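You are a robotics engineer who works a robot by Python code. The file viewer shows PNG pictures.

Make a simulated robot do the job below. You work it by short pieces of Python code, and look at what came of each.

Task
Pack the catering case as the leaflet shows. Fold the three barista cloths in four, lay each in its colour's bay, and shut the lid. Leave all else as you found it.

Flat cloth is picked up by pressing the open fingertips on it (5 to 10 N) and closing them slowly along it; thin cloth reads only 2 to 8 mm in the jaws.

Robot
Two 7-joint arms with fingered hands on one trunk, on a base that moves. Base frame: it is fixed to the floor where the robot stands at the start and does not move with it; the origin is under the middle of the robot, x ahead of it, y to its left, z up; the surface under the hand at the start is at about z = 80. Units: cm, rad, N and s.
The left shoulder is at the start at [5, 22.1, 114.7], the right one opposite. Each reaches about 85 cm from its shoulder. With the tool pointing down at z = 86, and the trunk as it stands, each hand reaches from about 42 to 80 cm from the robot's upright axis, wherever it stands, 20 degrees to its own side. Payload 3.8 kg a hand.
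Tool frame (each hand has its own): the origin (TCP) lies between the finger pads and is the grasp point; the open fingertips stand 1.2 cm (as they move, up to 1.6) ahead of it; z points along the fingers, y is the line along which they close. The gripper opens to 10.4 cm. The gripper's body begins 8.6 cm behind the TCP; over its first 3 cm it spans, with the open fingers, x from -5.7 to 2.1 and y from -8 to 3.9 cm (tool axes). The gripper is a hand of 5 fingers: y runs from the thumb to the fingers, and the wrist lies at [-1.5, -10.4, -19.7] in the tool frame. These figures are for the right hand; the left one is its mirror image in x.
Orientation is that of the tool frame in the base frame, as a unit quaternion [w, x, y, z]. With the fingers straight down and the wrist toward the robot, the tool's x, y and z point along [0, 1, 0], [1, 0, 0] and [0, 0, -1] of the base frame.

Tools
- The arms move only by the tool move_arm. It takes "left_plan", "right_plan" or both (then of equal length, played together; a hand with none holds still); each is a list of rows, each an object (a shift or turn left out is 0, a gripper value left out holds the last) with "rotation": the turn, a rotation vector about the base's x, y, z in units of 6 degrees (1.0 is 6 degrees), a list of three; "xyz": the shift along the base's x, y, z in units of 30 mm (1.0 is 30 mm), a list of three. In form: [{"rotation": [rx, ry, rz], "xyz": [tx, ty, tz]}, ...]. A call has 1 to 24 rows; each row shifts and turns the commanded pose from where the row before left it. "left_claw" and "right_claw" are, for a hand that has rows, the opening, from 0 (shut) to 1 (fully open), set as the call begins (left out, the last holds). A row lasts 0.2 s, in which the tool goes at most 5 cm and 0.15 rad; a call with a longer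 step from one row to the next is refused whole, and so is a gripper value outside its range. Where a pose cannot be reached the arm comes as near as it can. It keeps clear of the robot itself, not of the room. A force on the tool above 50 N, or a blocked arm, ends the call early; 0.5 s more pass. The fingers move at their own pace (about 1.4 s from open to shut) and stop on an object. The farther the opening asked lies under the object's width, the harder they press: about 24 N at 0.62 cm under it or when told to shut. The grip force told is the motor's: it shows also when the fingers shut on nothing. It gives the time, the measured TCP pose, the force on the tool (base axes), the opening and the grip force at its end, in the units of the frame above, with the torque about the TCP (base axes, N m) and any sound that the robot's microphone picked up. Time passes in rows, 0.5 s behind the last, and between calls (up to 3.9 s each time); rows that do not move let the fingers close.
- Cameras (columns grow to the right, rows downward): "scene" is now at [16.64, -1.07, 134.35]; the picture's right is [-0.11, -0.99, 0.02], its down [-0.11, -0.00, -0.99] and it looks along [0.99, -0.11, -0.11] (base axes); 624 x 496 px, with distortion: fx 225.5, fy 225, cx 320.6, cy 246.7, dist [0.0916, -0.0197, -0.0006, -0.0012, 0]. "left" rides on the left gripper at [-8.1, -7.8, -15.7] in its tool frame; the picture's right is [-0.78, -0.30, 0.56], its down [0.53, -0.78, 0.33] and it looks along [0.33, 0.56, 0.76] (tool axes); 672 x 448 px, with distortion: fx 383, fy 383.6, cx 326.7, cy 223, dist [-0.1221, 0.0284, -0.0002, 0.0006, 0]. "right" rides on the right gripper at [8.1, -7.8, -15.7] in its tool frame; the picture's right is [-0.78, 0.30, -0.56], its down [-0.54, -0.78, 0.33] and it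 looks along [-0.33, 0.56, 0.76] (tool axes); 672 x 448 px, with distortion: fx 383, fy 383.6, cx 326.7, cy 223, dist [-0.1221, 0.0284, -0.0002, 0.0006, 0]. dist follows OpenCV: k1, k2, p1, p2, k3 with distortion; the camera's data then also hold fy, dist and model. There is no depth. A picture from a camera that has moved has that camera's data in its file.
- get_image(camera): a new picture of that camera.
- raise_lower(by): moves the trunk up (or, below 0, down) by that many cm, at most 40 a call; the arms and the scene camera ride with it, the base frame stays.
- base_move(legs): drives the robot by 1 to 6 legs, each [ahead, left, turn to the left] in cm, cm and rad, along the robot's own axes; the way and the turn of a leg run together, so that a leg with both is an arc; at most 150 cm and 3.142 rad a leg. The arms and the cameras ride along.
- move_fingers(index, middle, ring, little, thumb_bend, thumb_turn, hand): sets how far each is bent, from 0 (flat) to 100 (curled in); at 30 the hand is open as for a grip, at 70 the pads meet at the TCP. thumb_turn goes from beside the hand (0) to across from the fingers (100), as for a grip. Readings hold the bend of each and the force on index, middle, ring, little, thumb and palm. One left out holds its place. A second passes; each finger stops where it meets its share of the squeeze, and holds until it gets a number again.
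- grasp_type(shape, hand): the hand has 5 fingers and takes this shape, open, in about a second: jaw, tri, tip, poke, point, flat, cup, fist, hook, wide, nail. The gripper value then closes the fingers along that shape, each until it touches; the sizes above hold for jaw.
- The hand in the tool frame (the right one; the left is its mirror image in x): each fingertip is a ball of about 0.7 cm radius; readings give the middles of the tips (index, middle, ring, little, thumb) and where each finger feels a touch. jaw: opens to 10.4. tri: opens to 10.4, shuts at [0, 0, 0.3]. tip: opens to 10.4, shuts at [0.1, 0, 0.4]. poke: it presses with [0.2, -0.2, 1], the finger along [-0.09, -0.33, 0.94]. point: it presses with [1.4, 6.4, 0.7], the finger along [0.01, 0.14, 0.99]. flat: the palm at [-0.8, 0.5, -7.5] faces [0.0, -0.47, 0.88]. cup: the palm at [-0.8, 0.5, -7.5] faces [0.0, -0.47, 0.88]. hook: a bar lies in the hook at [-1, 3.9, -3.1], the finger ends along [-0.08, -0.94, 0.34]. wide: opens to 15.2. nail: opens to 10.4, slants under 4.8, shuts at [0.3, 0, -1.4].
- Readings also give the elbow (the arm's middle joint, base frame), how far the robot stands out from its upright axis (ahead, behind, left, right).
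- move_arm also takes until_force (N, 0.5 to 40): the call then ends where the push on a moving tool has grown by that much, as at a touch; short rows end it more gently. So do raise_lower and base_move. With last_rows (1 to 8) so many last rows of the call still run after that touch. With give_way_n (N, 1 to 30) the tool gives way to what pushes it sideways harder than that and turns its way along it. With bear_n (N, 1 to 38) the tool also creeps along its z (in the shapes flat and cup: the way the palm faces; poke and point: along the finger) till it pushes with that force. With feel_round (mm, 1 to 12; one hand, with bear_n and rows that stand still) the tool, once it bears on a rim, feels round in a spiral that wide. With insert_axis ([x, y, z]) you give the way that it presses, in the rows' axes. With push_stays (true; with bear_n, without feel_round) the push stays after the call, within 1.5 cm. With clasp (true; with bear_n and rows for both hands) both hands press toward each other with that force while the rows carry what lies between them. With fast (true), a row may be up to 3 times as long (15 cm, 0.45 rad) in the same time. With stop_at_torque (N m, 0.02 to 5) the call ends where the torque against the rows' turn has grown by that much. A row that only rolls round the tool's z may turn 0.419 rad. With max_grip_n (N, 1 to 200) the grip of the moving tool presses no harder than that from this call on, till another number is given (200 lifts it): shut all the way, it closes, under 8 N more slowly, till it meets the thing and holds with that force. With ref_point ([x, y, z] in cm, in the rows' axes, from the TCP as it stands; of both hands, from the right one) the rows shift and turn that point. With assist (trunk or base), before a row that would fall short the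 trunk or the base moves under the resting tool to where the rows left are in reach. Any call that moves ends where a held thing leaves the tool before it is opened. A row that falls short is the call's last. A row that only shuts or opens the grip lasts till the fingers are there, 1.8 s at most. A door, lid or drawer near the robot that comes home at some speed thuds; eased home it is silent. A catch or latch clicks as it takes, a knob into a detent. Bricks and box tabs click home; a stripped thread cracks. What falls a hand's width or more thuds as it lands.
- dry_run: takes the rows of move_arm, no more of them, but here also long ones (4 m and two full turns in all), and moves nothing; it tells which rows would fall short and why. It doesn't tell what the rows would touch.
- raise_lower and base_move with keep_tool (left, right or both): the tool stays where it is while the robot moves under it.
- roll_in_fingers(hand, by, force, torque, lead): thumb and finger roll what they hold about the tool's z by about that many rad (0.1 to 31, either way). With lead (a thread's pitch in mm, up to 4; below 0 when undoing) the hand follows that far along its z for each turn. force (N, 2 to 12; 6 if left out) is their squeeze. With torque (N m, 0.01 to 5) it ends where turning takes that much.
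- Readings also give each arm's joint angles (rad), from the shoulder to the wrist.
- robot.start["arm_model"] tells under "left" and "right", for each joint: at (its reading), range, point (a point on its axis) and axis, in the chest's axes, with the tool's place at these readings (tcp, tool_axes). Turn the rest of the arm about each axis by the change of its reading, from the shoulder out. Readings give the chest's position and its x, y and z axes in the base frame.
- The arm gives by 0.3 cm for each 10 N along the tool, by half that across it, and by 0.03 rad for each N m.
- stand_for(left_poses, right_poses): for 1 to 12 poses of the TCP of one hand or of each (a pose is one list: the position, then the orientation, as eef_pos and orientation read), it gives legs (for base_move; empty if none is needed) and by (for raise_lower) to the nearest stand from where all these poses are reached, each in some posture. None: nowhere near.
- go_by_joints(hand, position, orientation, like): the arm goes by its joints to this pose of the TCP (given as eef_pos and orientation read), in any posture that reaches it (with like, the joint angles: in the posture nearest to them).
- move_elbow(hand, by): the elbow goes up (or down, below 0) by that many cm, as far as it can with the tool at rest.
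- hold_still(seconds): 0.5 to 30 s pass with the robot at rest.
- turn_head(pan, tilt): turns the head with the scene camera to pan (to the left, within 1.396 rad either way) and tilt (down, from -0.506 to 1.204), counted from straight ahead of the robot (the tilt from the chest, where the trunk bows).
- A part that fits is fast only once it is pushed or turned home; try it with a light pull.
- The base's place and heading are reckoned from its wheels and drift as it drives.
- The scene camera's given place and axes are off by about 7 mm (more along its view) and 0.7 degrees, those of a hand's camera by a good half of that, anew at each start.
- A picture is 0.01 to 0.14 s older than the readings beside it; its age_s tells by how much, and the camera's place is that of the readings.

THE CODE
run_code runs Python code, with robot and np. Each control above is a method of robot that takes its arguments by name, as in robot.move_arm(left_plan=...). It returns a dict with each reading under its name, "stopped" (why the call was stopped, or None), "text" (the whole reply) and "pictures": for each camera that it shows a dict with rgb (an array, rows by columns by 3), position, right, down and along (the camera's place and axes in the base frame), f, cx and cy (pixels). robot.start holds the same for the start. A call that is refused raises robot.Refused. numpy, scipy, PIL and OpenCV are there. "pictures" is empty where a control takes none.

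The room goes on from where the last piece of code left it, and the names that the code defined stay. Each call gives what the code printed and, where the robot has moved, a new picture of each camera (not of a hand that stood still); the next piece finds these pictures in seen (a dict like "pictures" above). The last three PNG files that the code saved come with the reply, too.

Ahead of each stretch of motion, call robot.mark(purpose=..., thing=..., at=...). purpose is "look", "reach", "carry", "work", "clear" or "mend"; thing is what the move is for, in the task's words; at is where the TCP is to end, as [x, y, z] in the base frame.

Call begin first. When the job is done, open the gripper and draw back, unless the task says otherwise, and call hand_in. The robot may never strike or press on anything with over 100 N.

Request:
begin()

```text
The code runs in /workdir/runs/start0.
clock: 0.0
left_eef_pos: [54.74, 20.77, 119.37]
left_orientation: [0.0, 0.707, 0.707, 0.0]
left_force: [0.4, 0.7, 0.4]
left_torque: [-0.01, -0.03, 0.0]
left_finger_gap: 10.37
left_grip_force: 0.0
left_shape: jaw
left_bend: [30.0, 30.0, 30.0, 30.0, 30.0, 97.0]
left_finger forces: [0.1, 0.1, 0.0, 0.0, 0.0, 0.0]
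left_fingertips: [[-0.68, 5.79, 0.27], [1.13, 5.91, 0.39], [2.74, 6.05, -0.03], [4.35, 5.77, -1.94], [-0.02, -5.88, 0.18]]
left_joint angles: [1.559, 0.599, -0.579, 1.669, 0.915, -2.002, 0.59]
left_elbow: [30.14, 37.54, 113.37]
right_eef_pos: [46.82, -17.41, 125.79]
right_orientation: [0.0, 0.707, 0.707, -0.001]
right_force: [0.0, -0.3, -0.2]
right_torque: [-0.01, -0.01, 0.04]
right_finger_gap: 10.37
right_grip_force: 0.0
right_shape: jaw
right_bend: [30.0, 30.0, 30.0, 30.0, 30.0, 97.0]
right_finger forces: [0.0, 0.0, 0.0, 0.1, 0.0, 0.0]
right_fingertips: [[0.59, 5.79, 0.27], [-1.11, 5.86, 0.39], [-2.81, 5.89, -0.01], [-4.27, 5.71, -1.89], [0.05, -5.96, 0.29]]
right_joint angles: [1.951, 0.738, -0.888, 1.766, -1.81, 2.007, -2.271]
right_elbow: [27.24, -40.33, 122.07]
trunk travel left (down, up): [-22.5, 23.1]
robot x, y, heading: [0.01, -0.16, 0.003]
stands out: [62.3, 31.6, 45.1, 48.0]
chest position: [1.12, -0.04, 115.13]
chest axes: [[0.99, 0.0, -0.1411], [0.0, 1.0, 0.0], [0.1411, 0.0, 0.99]]
head pan, tilt: [-0.112, -0.033]
at 0 s; pictures: scene, right, left
```

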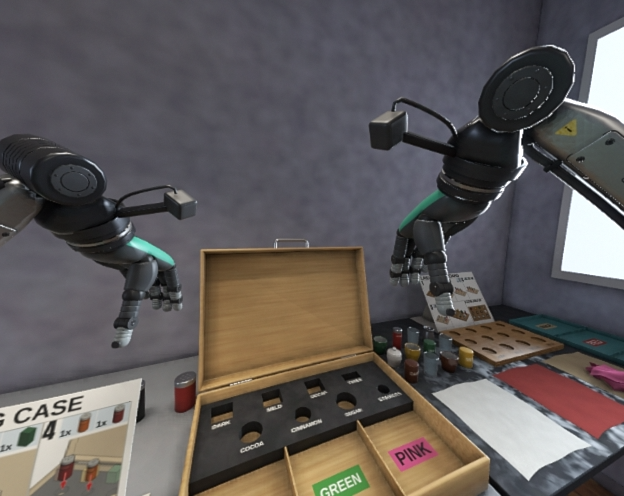

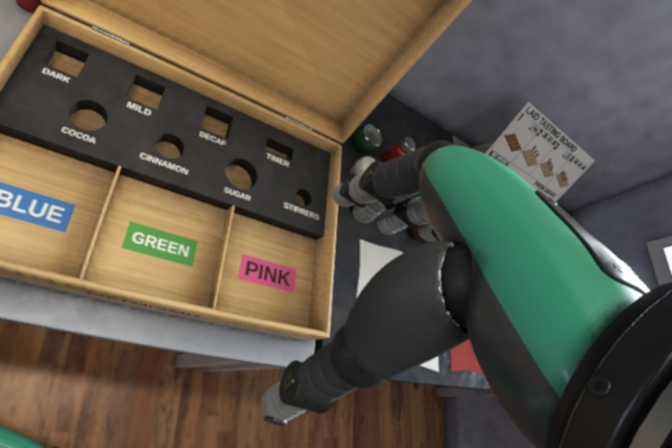

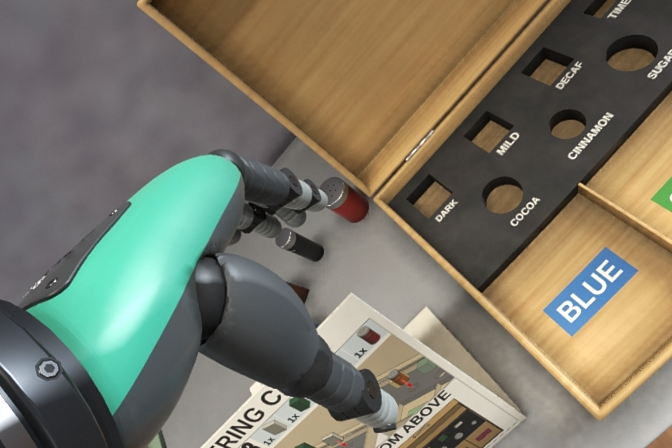

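```python
from PIL import Image
import cv2, json
print(robot.start.keys())
print({k:(v if k!='rgb' else v.shape) for k,v in robot.start['pictures']['scene'].items()})
print(robot.start['arm_model'])
def save(p,name,s=2):
    im=Image.fromarray(p['rgb']); im=im.resize((im.width*s,im.height*s),Image.LANCZOS); im.save(name)
robot.mark(purpose="look",thing="leaflet and table",at=[54.7,20.8,119.4])
r=robot.turn_head(pan=0.65,tilt=0.55)
print(r['text'])
pL=robot.get_image(camera='scene')
print(pL.keys())
```

```text
dict_keys(['stopped', 'text', 'clock', 'left_eef_pos', 'left_orientation', 'left_force', 'left_torque', 'left_finger_gap', 'left_grip_force', 'left_shape', 'left_bend', 'left_finger forces', 'left_fingertips', 'left_joint angles', 'left_elbow', 'right_eef_pos', 'right_orientation', 'right_force', 'right_torque', 'right_finger_gap', 'right_grip_force', 'right_shape', 'right_bend', 'right_finger forces', 'right_fingertips', 'right_joint angles', 'right_elbow', 'trunk travel left (down, up)', 'robot x, y, heading', 'stands out', 'chest position', 'chest axes', 'head pan, tilt', 'pictures', 'arm_model'])
{'position': array([ 16.64,  -1.07, 134.35]), 'right': array([-0.1095, -0.9939,  0.0156]), 'down': array([-0.1081, -0.0037, -0.9941]), 'along': array([ 0.9881, -0.1105, -0.107 ]), 'f': 225.5, 'cx': 320.6, 'cy': 246.7, 'fy': 225.0, 'dist': array([ 0.0916, -0.0197, -0.0006, -0.0012,  0.    ]), 'model': 'radial', 'age_s': 0.043, 'rgb': (496, 624, 3)}
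{'left': {'at': [1.55858, 0.59795, -0.5798, 1.66853, 0.91438, -2.00224, 0.59027], 'range': [[-1.15192, 2.96706], [-0.40143, 2.56563], [-2.56563, 2.56563], [0.03491, 2.51327], [-2.86234, 2.86234], [-2.00713, 2.00713], [-3.00197, 3.00197]], 'point': [[3.96, 15.21, 0.02], [3.96, 22.11, 0.02], [11.2, 27.04, -0.06], [29.04, 37.21, 2.2], [34.04, 33.43, 11.12], [39.31, 22.15, 29.62], [43.21, 22.15, 25.74]], 'axis': [[0.0, -1.0, 0.0], [0.012, 0.0, 0.9999], [-0.8264, -0.563, 0.0099], [0.4644, -0.6914, -0.5535], [-0.2363, 0.5056, -0.8298], [-0.3928, -0.8308, -0.3943], [-0.7085, 0.0, 0.7058]], 'slides': [False, False, False, False, False, False, False], 'tcp': [52.44, 20.66, 11.57], 'tool_axes': [[0.0, 1.0, 0.0], [0.99, 0.0, 0.1411], [0.1411, 0.0, -0.99]]}, 'right': {'at': [1.95128, 0.73775, -0.88837, 1.76575, -1.80991, 2.00695, -2.27015], 'range': [[-1.15192, 2.96706], [-0.40143, 2.56563], [-2.56563, 2.56563], [0.03491, 2.51327], [-2.86234, 2.86234], [-2.00713, 2.00713], [-3.00197, 3.00197]], 'point': [[3.96, -15.21, 0.02], [3.96, -22.11, 0.02], [9.98, -28.0, 2.43], [24.77, -40.05, 10.36], [28.08, -34.4, 19.07], [30.59, -18.92, 34.94], [34.49, -18.92, 31.05]], 'axis': [[0.0, -1.0, 0.0], [0.3716, 0.0, -0.9284], [0.687, -0.6726, 0.275], [-0.6822, -0.4667, 0.5629], [0.1124, 0.6937, 0.7114], [-0.5404, 0.6435, -0.5421], [0.7083, 0.0001, -0.7059]], 'slides': [False, False, False, False, False, False, False], 'tcp': [43.71, -17.42, 16.88], 'tool_axes': [[-0.0002, 1.0, -0.0001], [0.99, 0.0002, 0.1409], [0.1409, -0.0001, -0.99]]}}
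clock: 1.5
left_eef_pos: [54.74, 20.76, 119.37]
left_orientation: [0.0, 0.707, 0.707, 0.0]
left_force: [0.6, -0.1, 0.0]
left_torque: [0.01, 0.01, 0.01]
left_finger_gap: 10.37
left_grip_force: 0.1
left_shape: jaw
left_bend: [30.0, 30.0, 30.0, 30.0, 30.0, 97.0]
left_finger forces: [0.0, 0.1, 0.1, 0.1, 0.0, 0.0]
left_fingertips: [[-0.68, 5.79, 0.27], [1.13, 5.91, 0.39], [2.74, 6.05, -0.03], [4.35, 5.77, -1.94], [-0.02, -5.88, 0.18]]
left_joint angles: [1.559, 0.599, -0.579, 1.669, 0.915, -2.002, 0.59]
left_elbow: [30.14, 37.54, 113.37]
right_eef_pos: [46.81, -17.41, 125.8]
right_orientation: [0.0, 0.707, 0.707, -0.001]
right_force: [0.3, 0.4, 0.4]
right_torque: [0.01, -0.01, -0.01]
right_finger_gap: 10.37
right_grip_force: 0.1
right_shape: jaw
right_bend: [30.0, 30.0, 30.0, 30.0, 30.0, 97.0]
right_finger forces: [0.1, 0.0, 0.1, 0.0, 0.0, 0.1]
right_fingertips: [[0.59, 5.79, 0.27], [-1.11, 5.86, 0.39], [-2.81, 5.89, -0.01], [-4.27, 5.71, -1.89], [0.05, -5.96, 0.29]]
right_joint angles: [1.951, 0.738, -0.888, 1.766, -1.81, 2.007, -2.271]
right_elbow: [27.24, -40.33, 122.07]
trunk travel left (down, up): [-22.5, 23.1]
robot x, y, heading: [0.01, -0.16, 0.003]
stands out: [62.3, 31.6, 45.1, 48.0]
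chest position: [1.11, -0.04, 115.13]
chest axes: [[0.99, 0.0, -0.1411], [0.0, 1.0, 0.0], [0.1411, 0.0, 0.99]]
head pan, tilt: [0.651, 0.548]
dict_keys(['stopped', 'text', 'taken', 'pictures'])
at 2 s; pictures: scene
```

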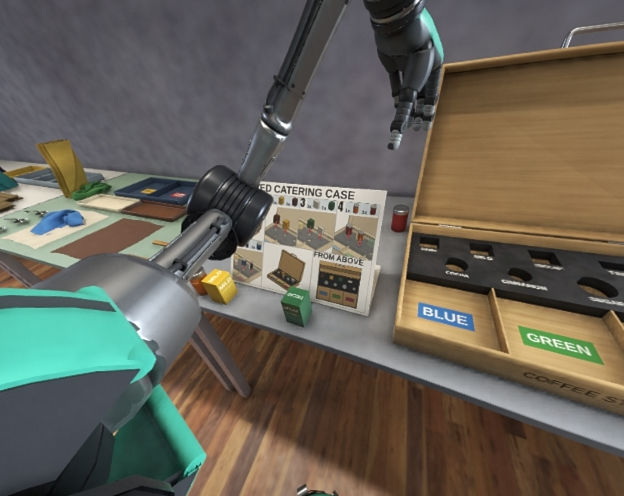

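```python
pL=pL['pictures']['scene']
def crop(p,box,name,s=4):
    im=Image.fromarray(p['rgb']).crop(box); im=im.resize((im.width*s,im.height*s),Image.LANCZOS); im.save(name)
crop(pL,(180,160,420,340),'a.png',5)
r=robot.turn_head(pan=-0.7,tilt=0.55)
pR=robot.get_image(camera='scene')['pictures']['scene']
save(pR,'b.png')
```

```text
at 3 s; pictures: scene, a.png, b.png
```

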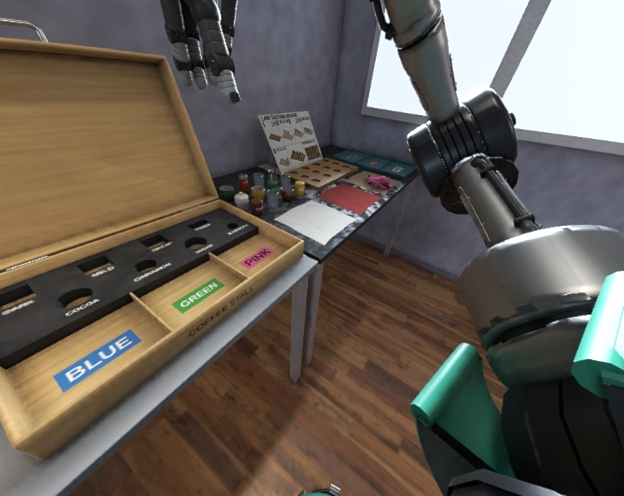

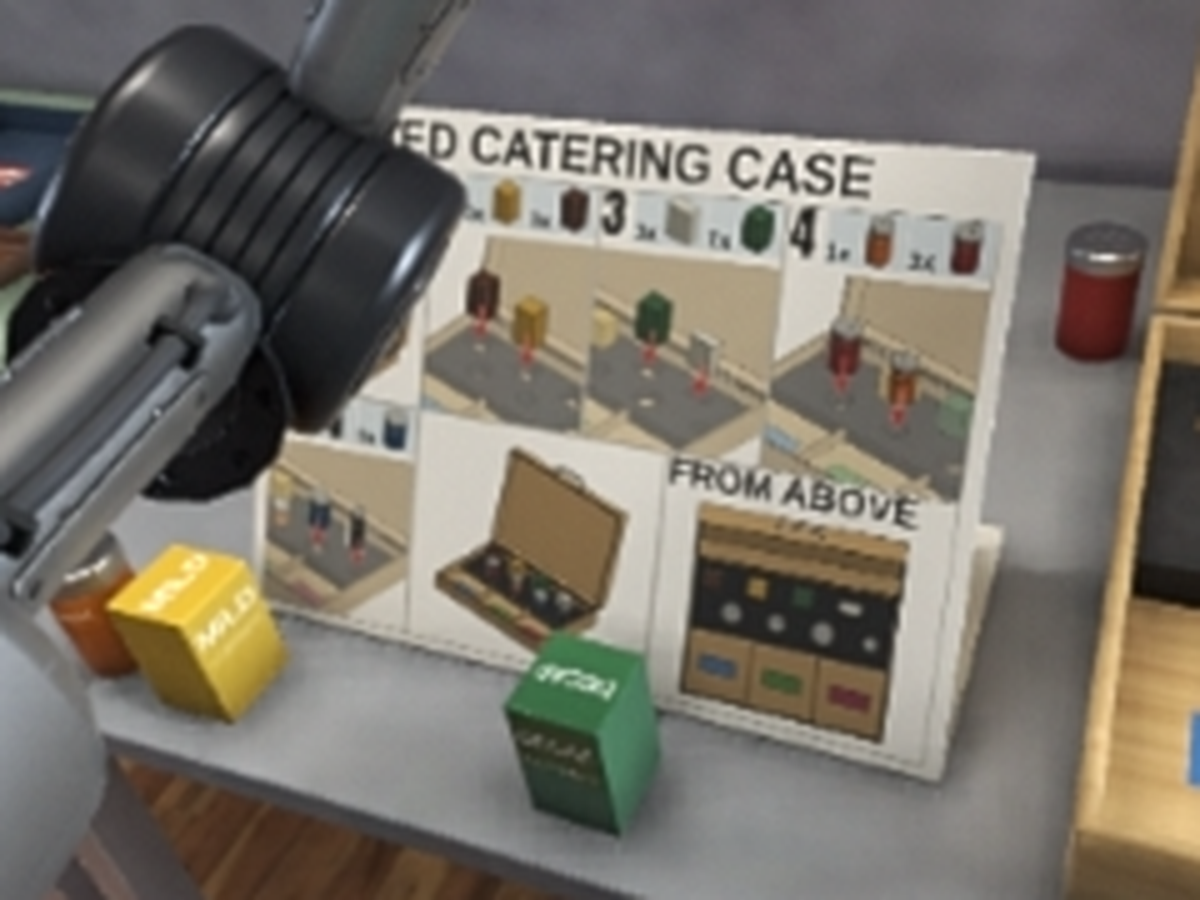

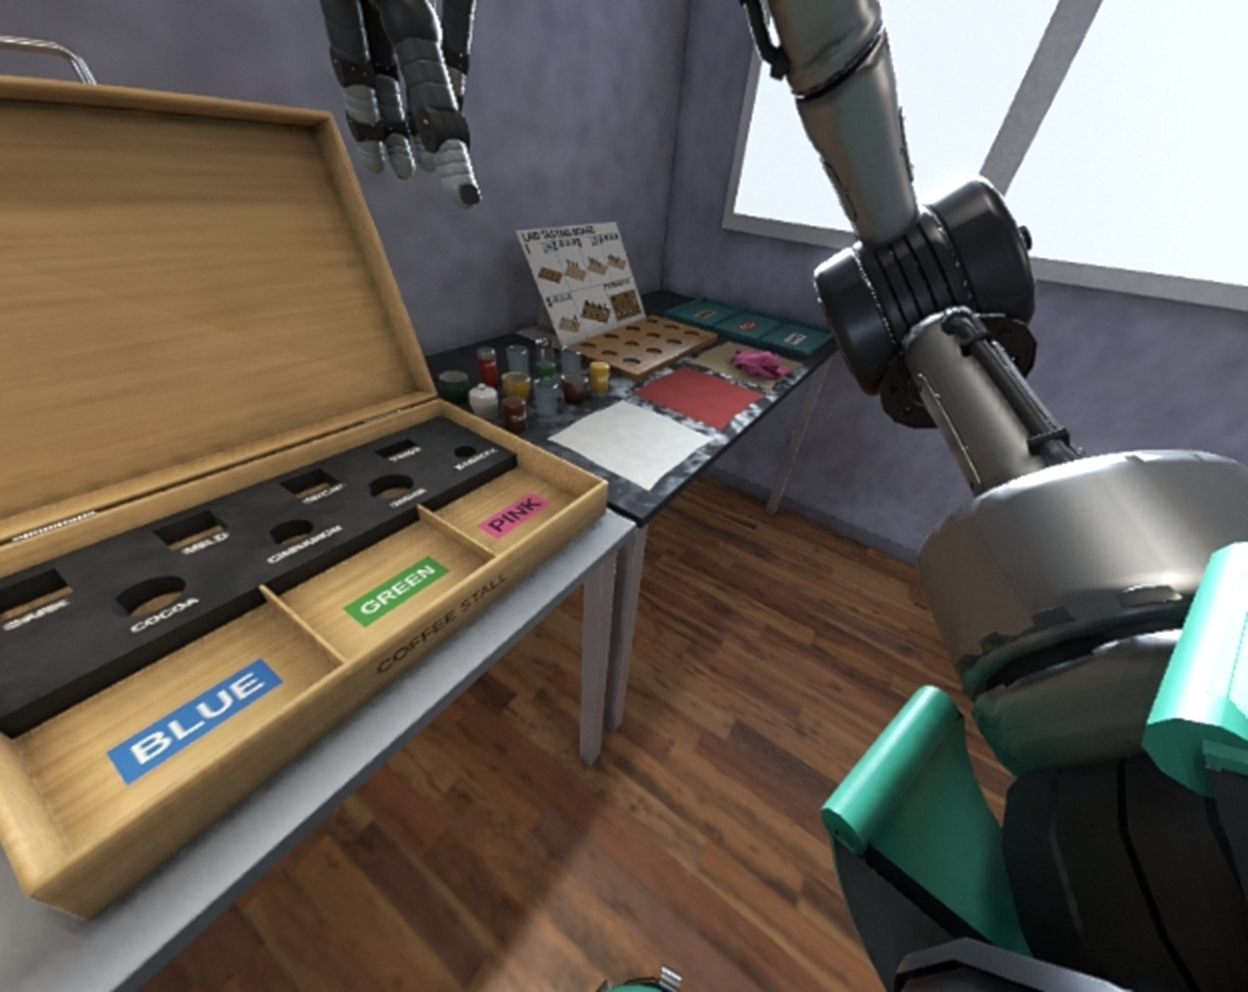

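```python
crop(pL,(0,120,220,300),'a.png',6)
crop(pR,(200,100,440,280),'b.png',5)
for p in (pL,pR): print({k:v for k,v in p.items() if k!='rgb'})
```

```text
{'position': array([ 13.87,   5.87, 128.87]), 'right': array([ 0.5996, -0.7957, -0.0855]), 'down': array([-0.5309, -0.3156, -0.7865]), 'along': array([ 0.5988,  0.517 , -0.6117]), 'f': 225.5, 'cx': 320.6, 'cy': 246.7, 'fy': 225.0, 'dist': array([ 0.0916, -0.0197, -0.0006, -0.0012,  0.    ]), 'model': 'radial', 'age_s': 0.05}
{'position': array([ 13.57,  -6.23, 128.9 ]), 'right': array([-0.6375, -0.765 ,  0.0909]), 'down': array([-0.5163,  0.3368, -0.7874]), 'along': array([ 0.5718, -0.5489, -0.6097]), 'f': 225.5, 'cx': 320.6, 'cy': 246.7, 'fy': 225.0, 'dist': array([ 0.0916, -0.0197, -0.0006, -0.0012,  0.    ]), 'model': 'radial', 'age_s': 0.045}
at 3 s; pictures: a.png, b.png
```

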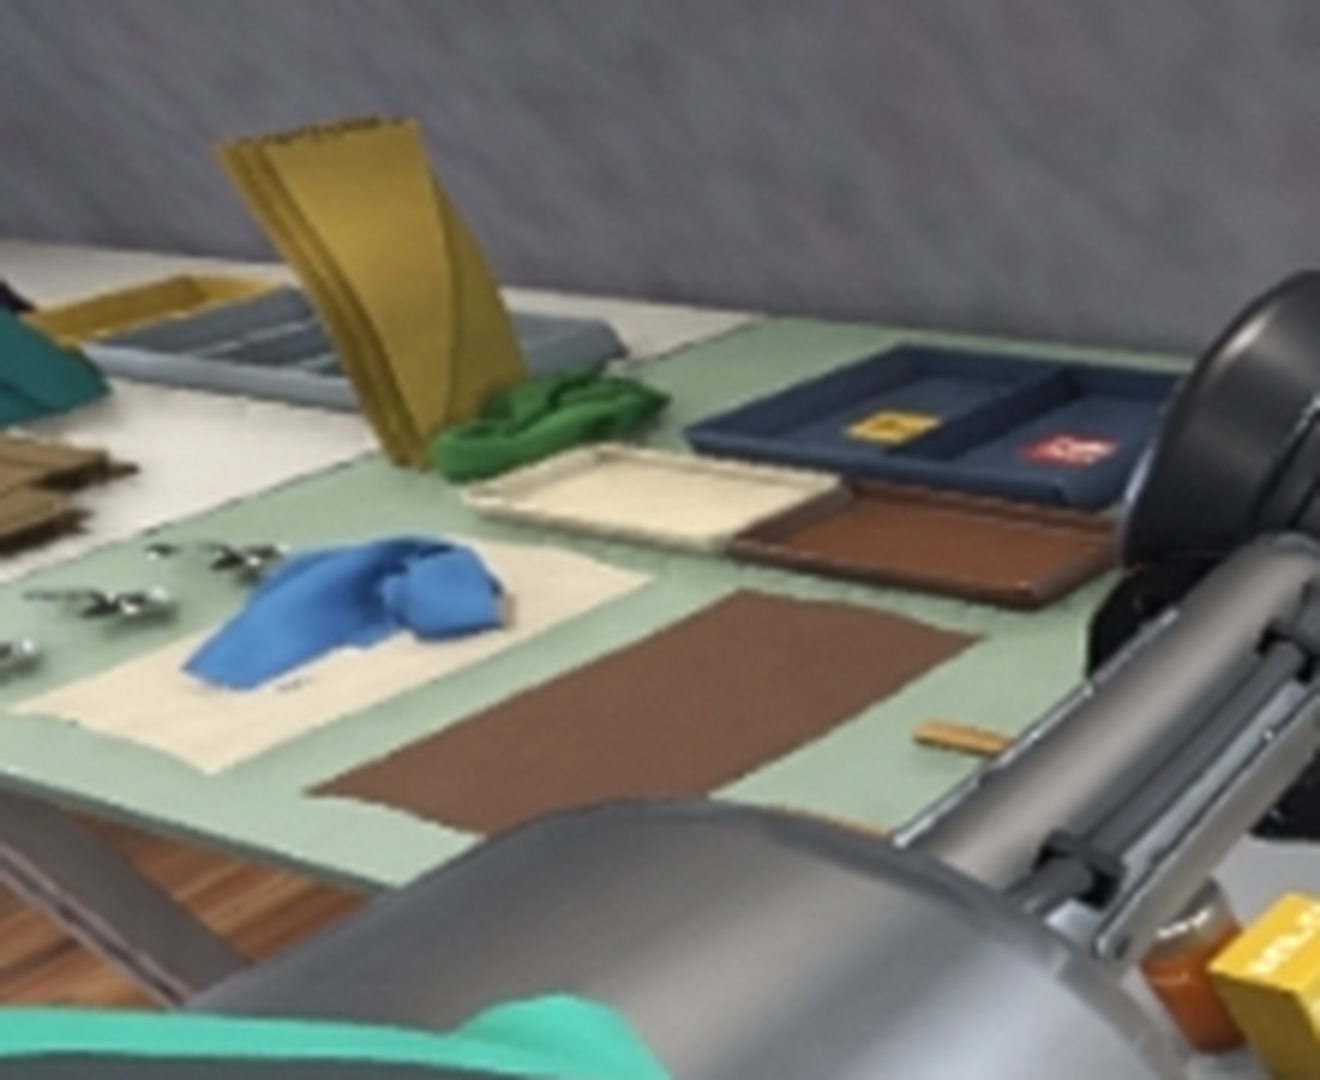

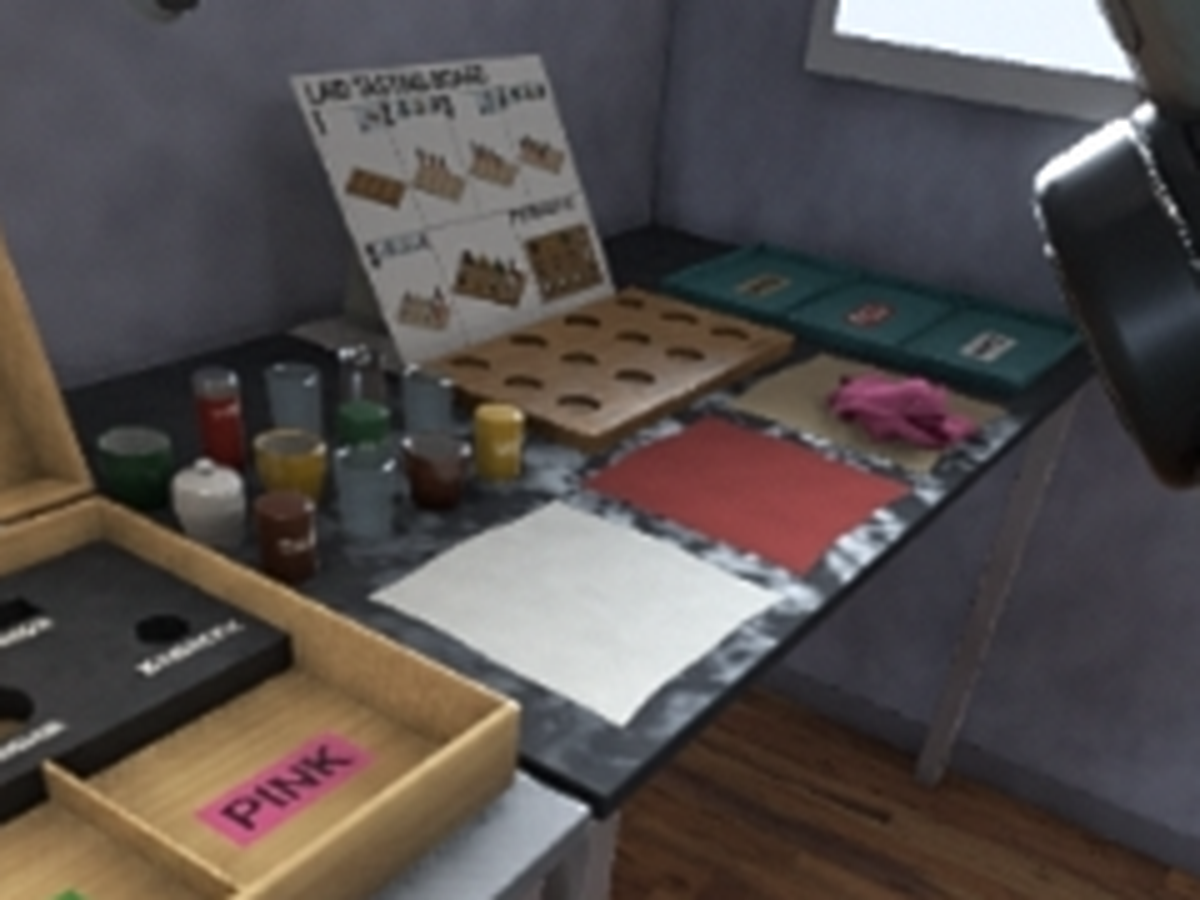

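```python
r=robot.turn_head(pan=-1.39,tilt=0.3)
pRR=robot.get_image(camera='scene')['pictures']['scene']
save(pRR,'a.png')
r=robot.turn_head(pan=0.0,tilt=0.62)
pC=robot.get_image(camera='scene')['pictures']['scene']
save(pC,'b.png')
r=robot.turn_head(pan=1.39,tilt=0.3)
pLL=robot.get_image(camera='scene')['pictures']['scene']
save(pLL,'c.png')
```

```text
at 9 s; pictures: scene, a.png, b.png, c.png
```

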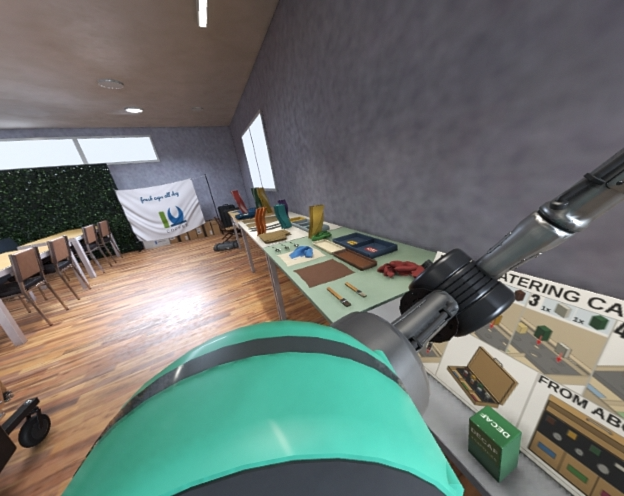

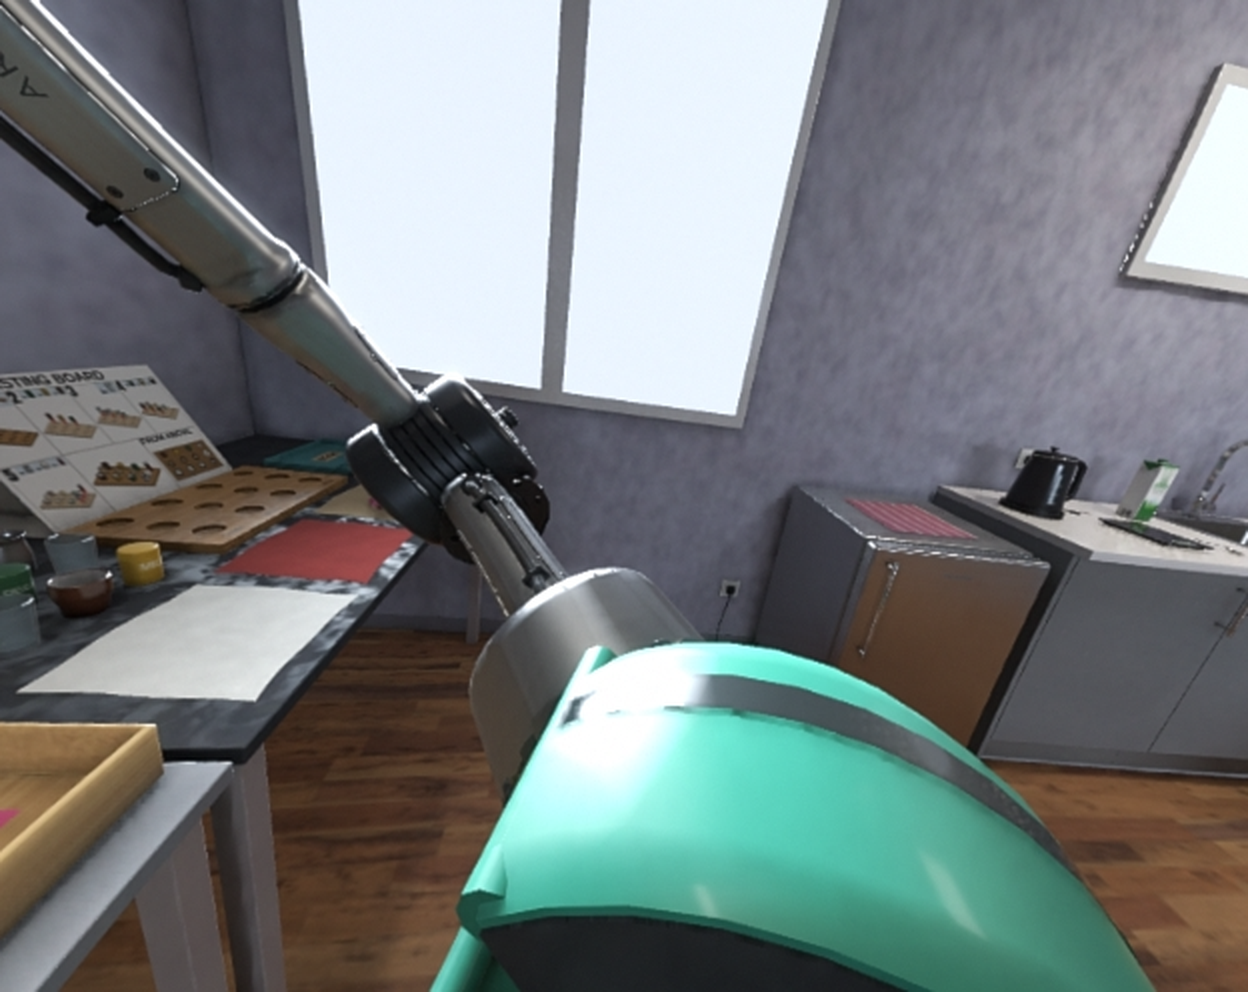

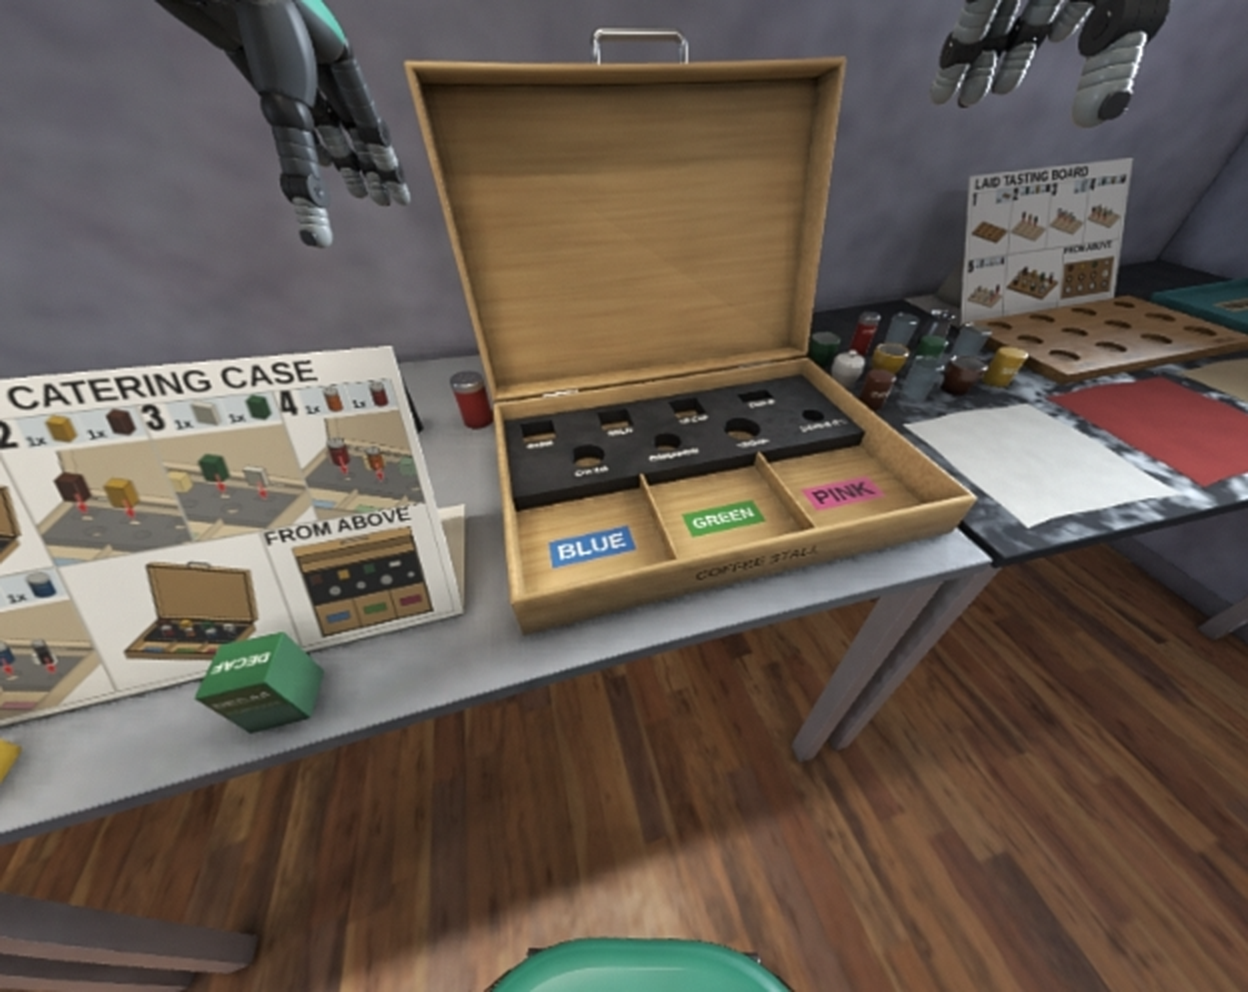

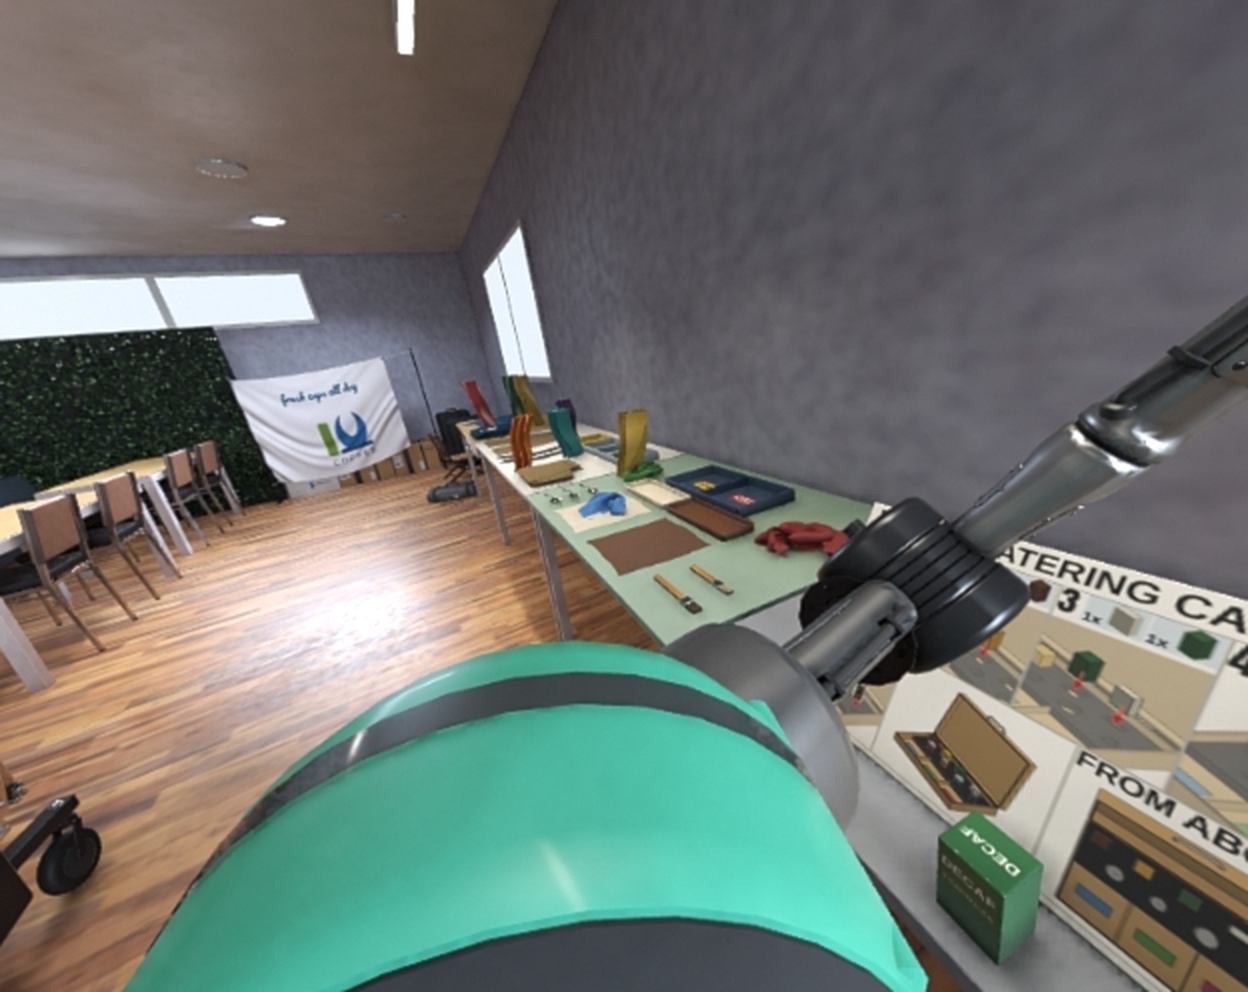

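```python
from scipy.spatial.transform import Rotation as Rot
def Kof(p): return np.array([[p['f'],0,p['cx']],[0,p.get('fy',p['f']),p['cy']],[0,0,1.]])
def Rof(p): return np.array([p['right'],p['down'],p['along']],float)  # world->cam
def ray(p,u,v):
    pt=cv2.undistortPointsIter(np.array([[[u,v]]],float),Kof(p),np.array(p['dist'],float),None,None,(cv2.TERM_CRITERIA_COUNT|cv2.TERM_CRITERIA_EPS,100,1e-9))[0,0]
    d=Rof(p).T@np.array([pt[0],pt[1],1.]); return d/np.linalg.norm(d)
def bp(p,u,v,z=80.):
    d=ray(p,u,v); o=np.array(p['position'],float); return o+d*(z-o[2])/d[2]
def proj(p,P):
    P=np.atleast_2d(np.array(P,float)); c=(P-np.array(p['position']))@Rof(p).T
    x=c[:,0]/c[:,2]; y=c[:,1]/c[:,2]; r2=x*x+y*y; k1,k2,p1,p2,k3=p['dist']
    f=1+k1*r2+k2*r2*r2+k3*r2**3
    xd=x*f+2*p1*x*y+p2*(r2+2*x*x); yd=y*f+p1*(r2+2*y*y)+2*p2*x*y
    uv=np.stack([p['f']*xd+p['cx'],p.get('fy',p['f'])*yd+p['cy']],1)
    bad=(c[:,2]<=0)|(r2>(3.6 if p['f']<300 else 1.8))
    uv[bad]=-1e4
    return uv
def tri(obs):
    A=np.zeros((3,3));b=np.zeros(3)
    for p,u,v in obs:
        d=ray(p,u,v);M=np.eye(3)-np.outer(d,d);A+=M;b+=M@np.array(p['position'])
    X=np.linalg.solve(A,b)
    return X,[np.round(proj(p,X)[0]-[u,v],1) for p,u,v in obs]
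def ortho(p,xr,yr,z=80.,s=8,name=None,grid=10):
    # image: up = +x, right = -y
    H=int((xr[1]-xr[0])*s);W=int((yr[1]-yr[0])*s)
    X=xr[1]-(np.arange(H)+.5)/s;Y=yr[1]-(np.arange(W)+.5)/s
    XX,YY=np.meshgrid(X,Y,indexing='ij')
    uv=proj(p,np.stack([XX.ravel(),YY.ravel(),np.full(XX.size,z)],1)).astype(np.float32)
    im=cv2.remap(p['rgb'],uv[:,0].reshape(H,W),uv[:,1].reshape(H,W),cv2.INTER_CUBIC)
    im=np.ascontiguousarray(im)
    if grid:
        ov=im.copy()
        for x in np.arange(np.ceil(xr[0]/grid)*grid,xr[1],grid):
            r=int((xr[1]-x)*s);cv2.line(ov,(0,r),(W,r),(255,255,0),1);cv2.putText(im,'%g'%x,(2,r-2),0,0.45,(255,0,0),1);cv2.putText(ov,'%g'%x,(2,r-2),0,0.45,(255,0,0),1)
        for y in np.arange(np.ceil(yr[0]/grid)*grid,yr[1],grid):
            c=int((yr[1]-y)*s);cv2.line(ov,(c,0),(c,H),(255,255,0),1);cv2.putText(im,'%g'%y,(c+2,12),0,0.45,(255,0,0),1);cv2.putText(ov,'%g'%y,(c+2,12),0,0.45,(255,0,0),1)
        im=cv2.addWeighted(im,0.7,ov,0.3,0)
    if name: Image.fromarray(im).save(name)
    return im
ortho(pC,(10,120),(-100,70),80,7,'a.png')
ortho(pL,(0,120),(0,190),80,6,'b.png')
ortho(pR,(20,140),(-190,10),80,6,'c.png');
```

```text
at 9 s; pictures: a.png, b.png, c.png
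```

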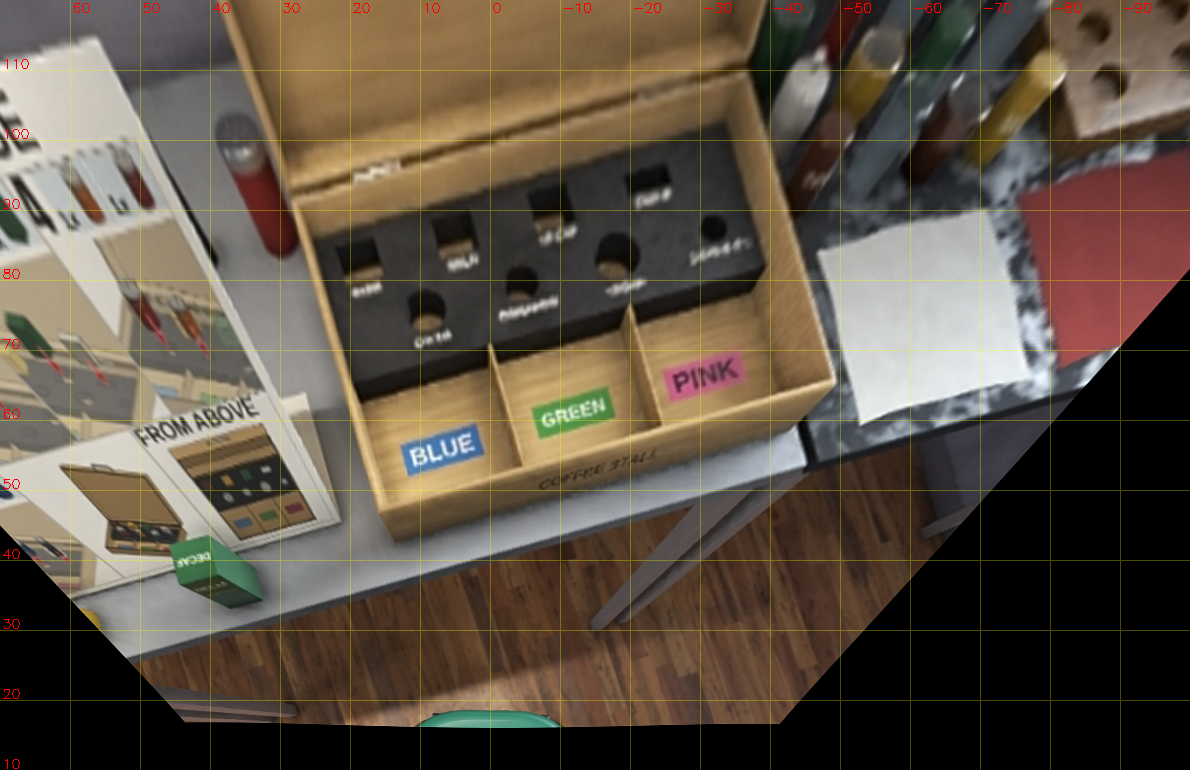

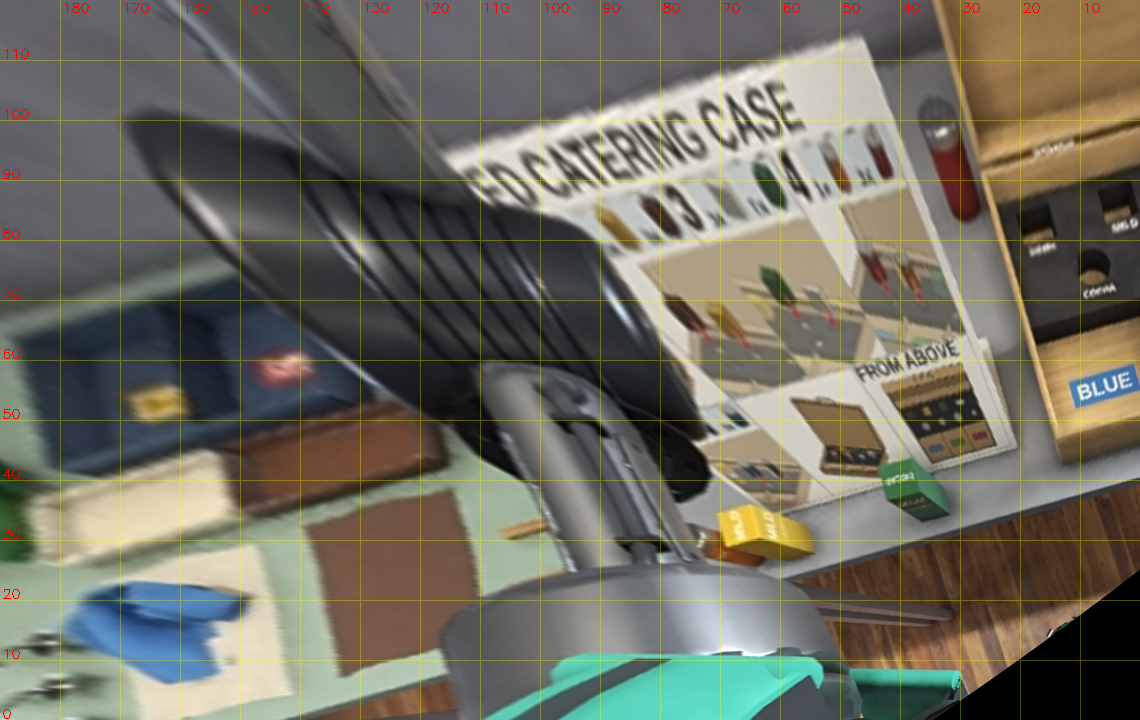

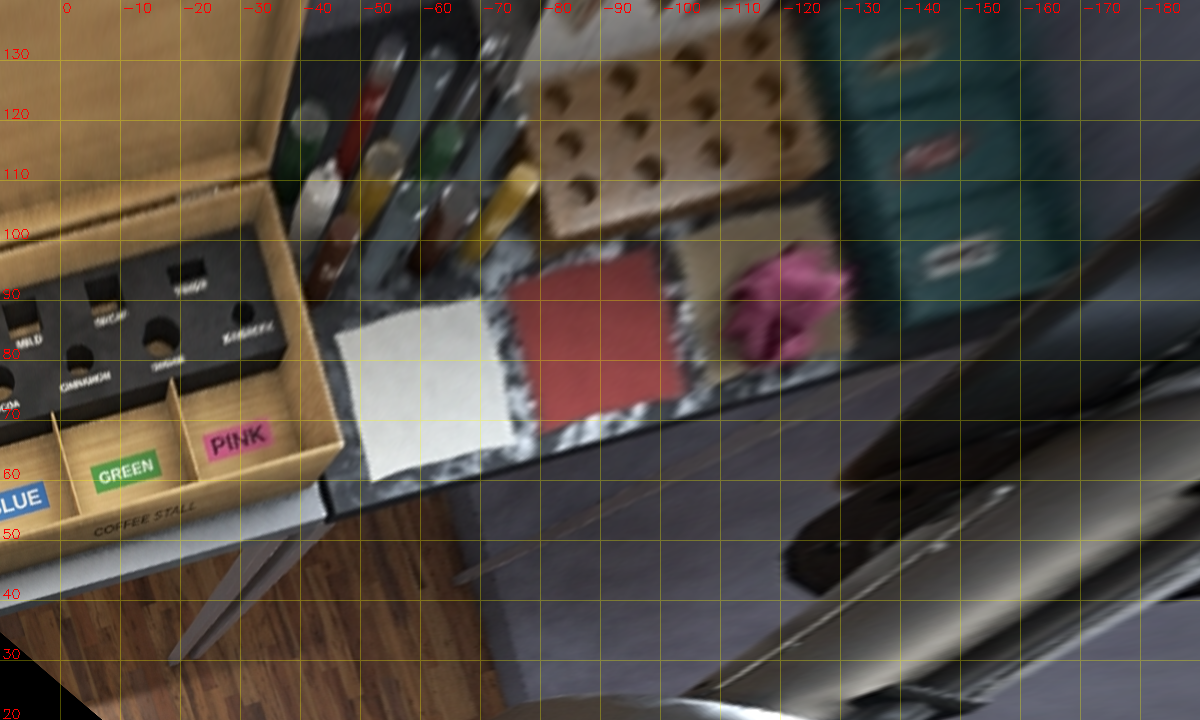

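```python
S0=robot.start['pictures']
save(S0['left'],'a.png')
ortho(S0['left'],(20,120),(-20,100),80,8,'b.png')
crop(pC,(0,160,250,380),'c.png',5)
```

```text
at 9 s; pictures: a.png, b.png, c.png
```

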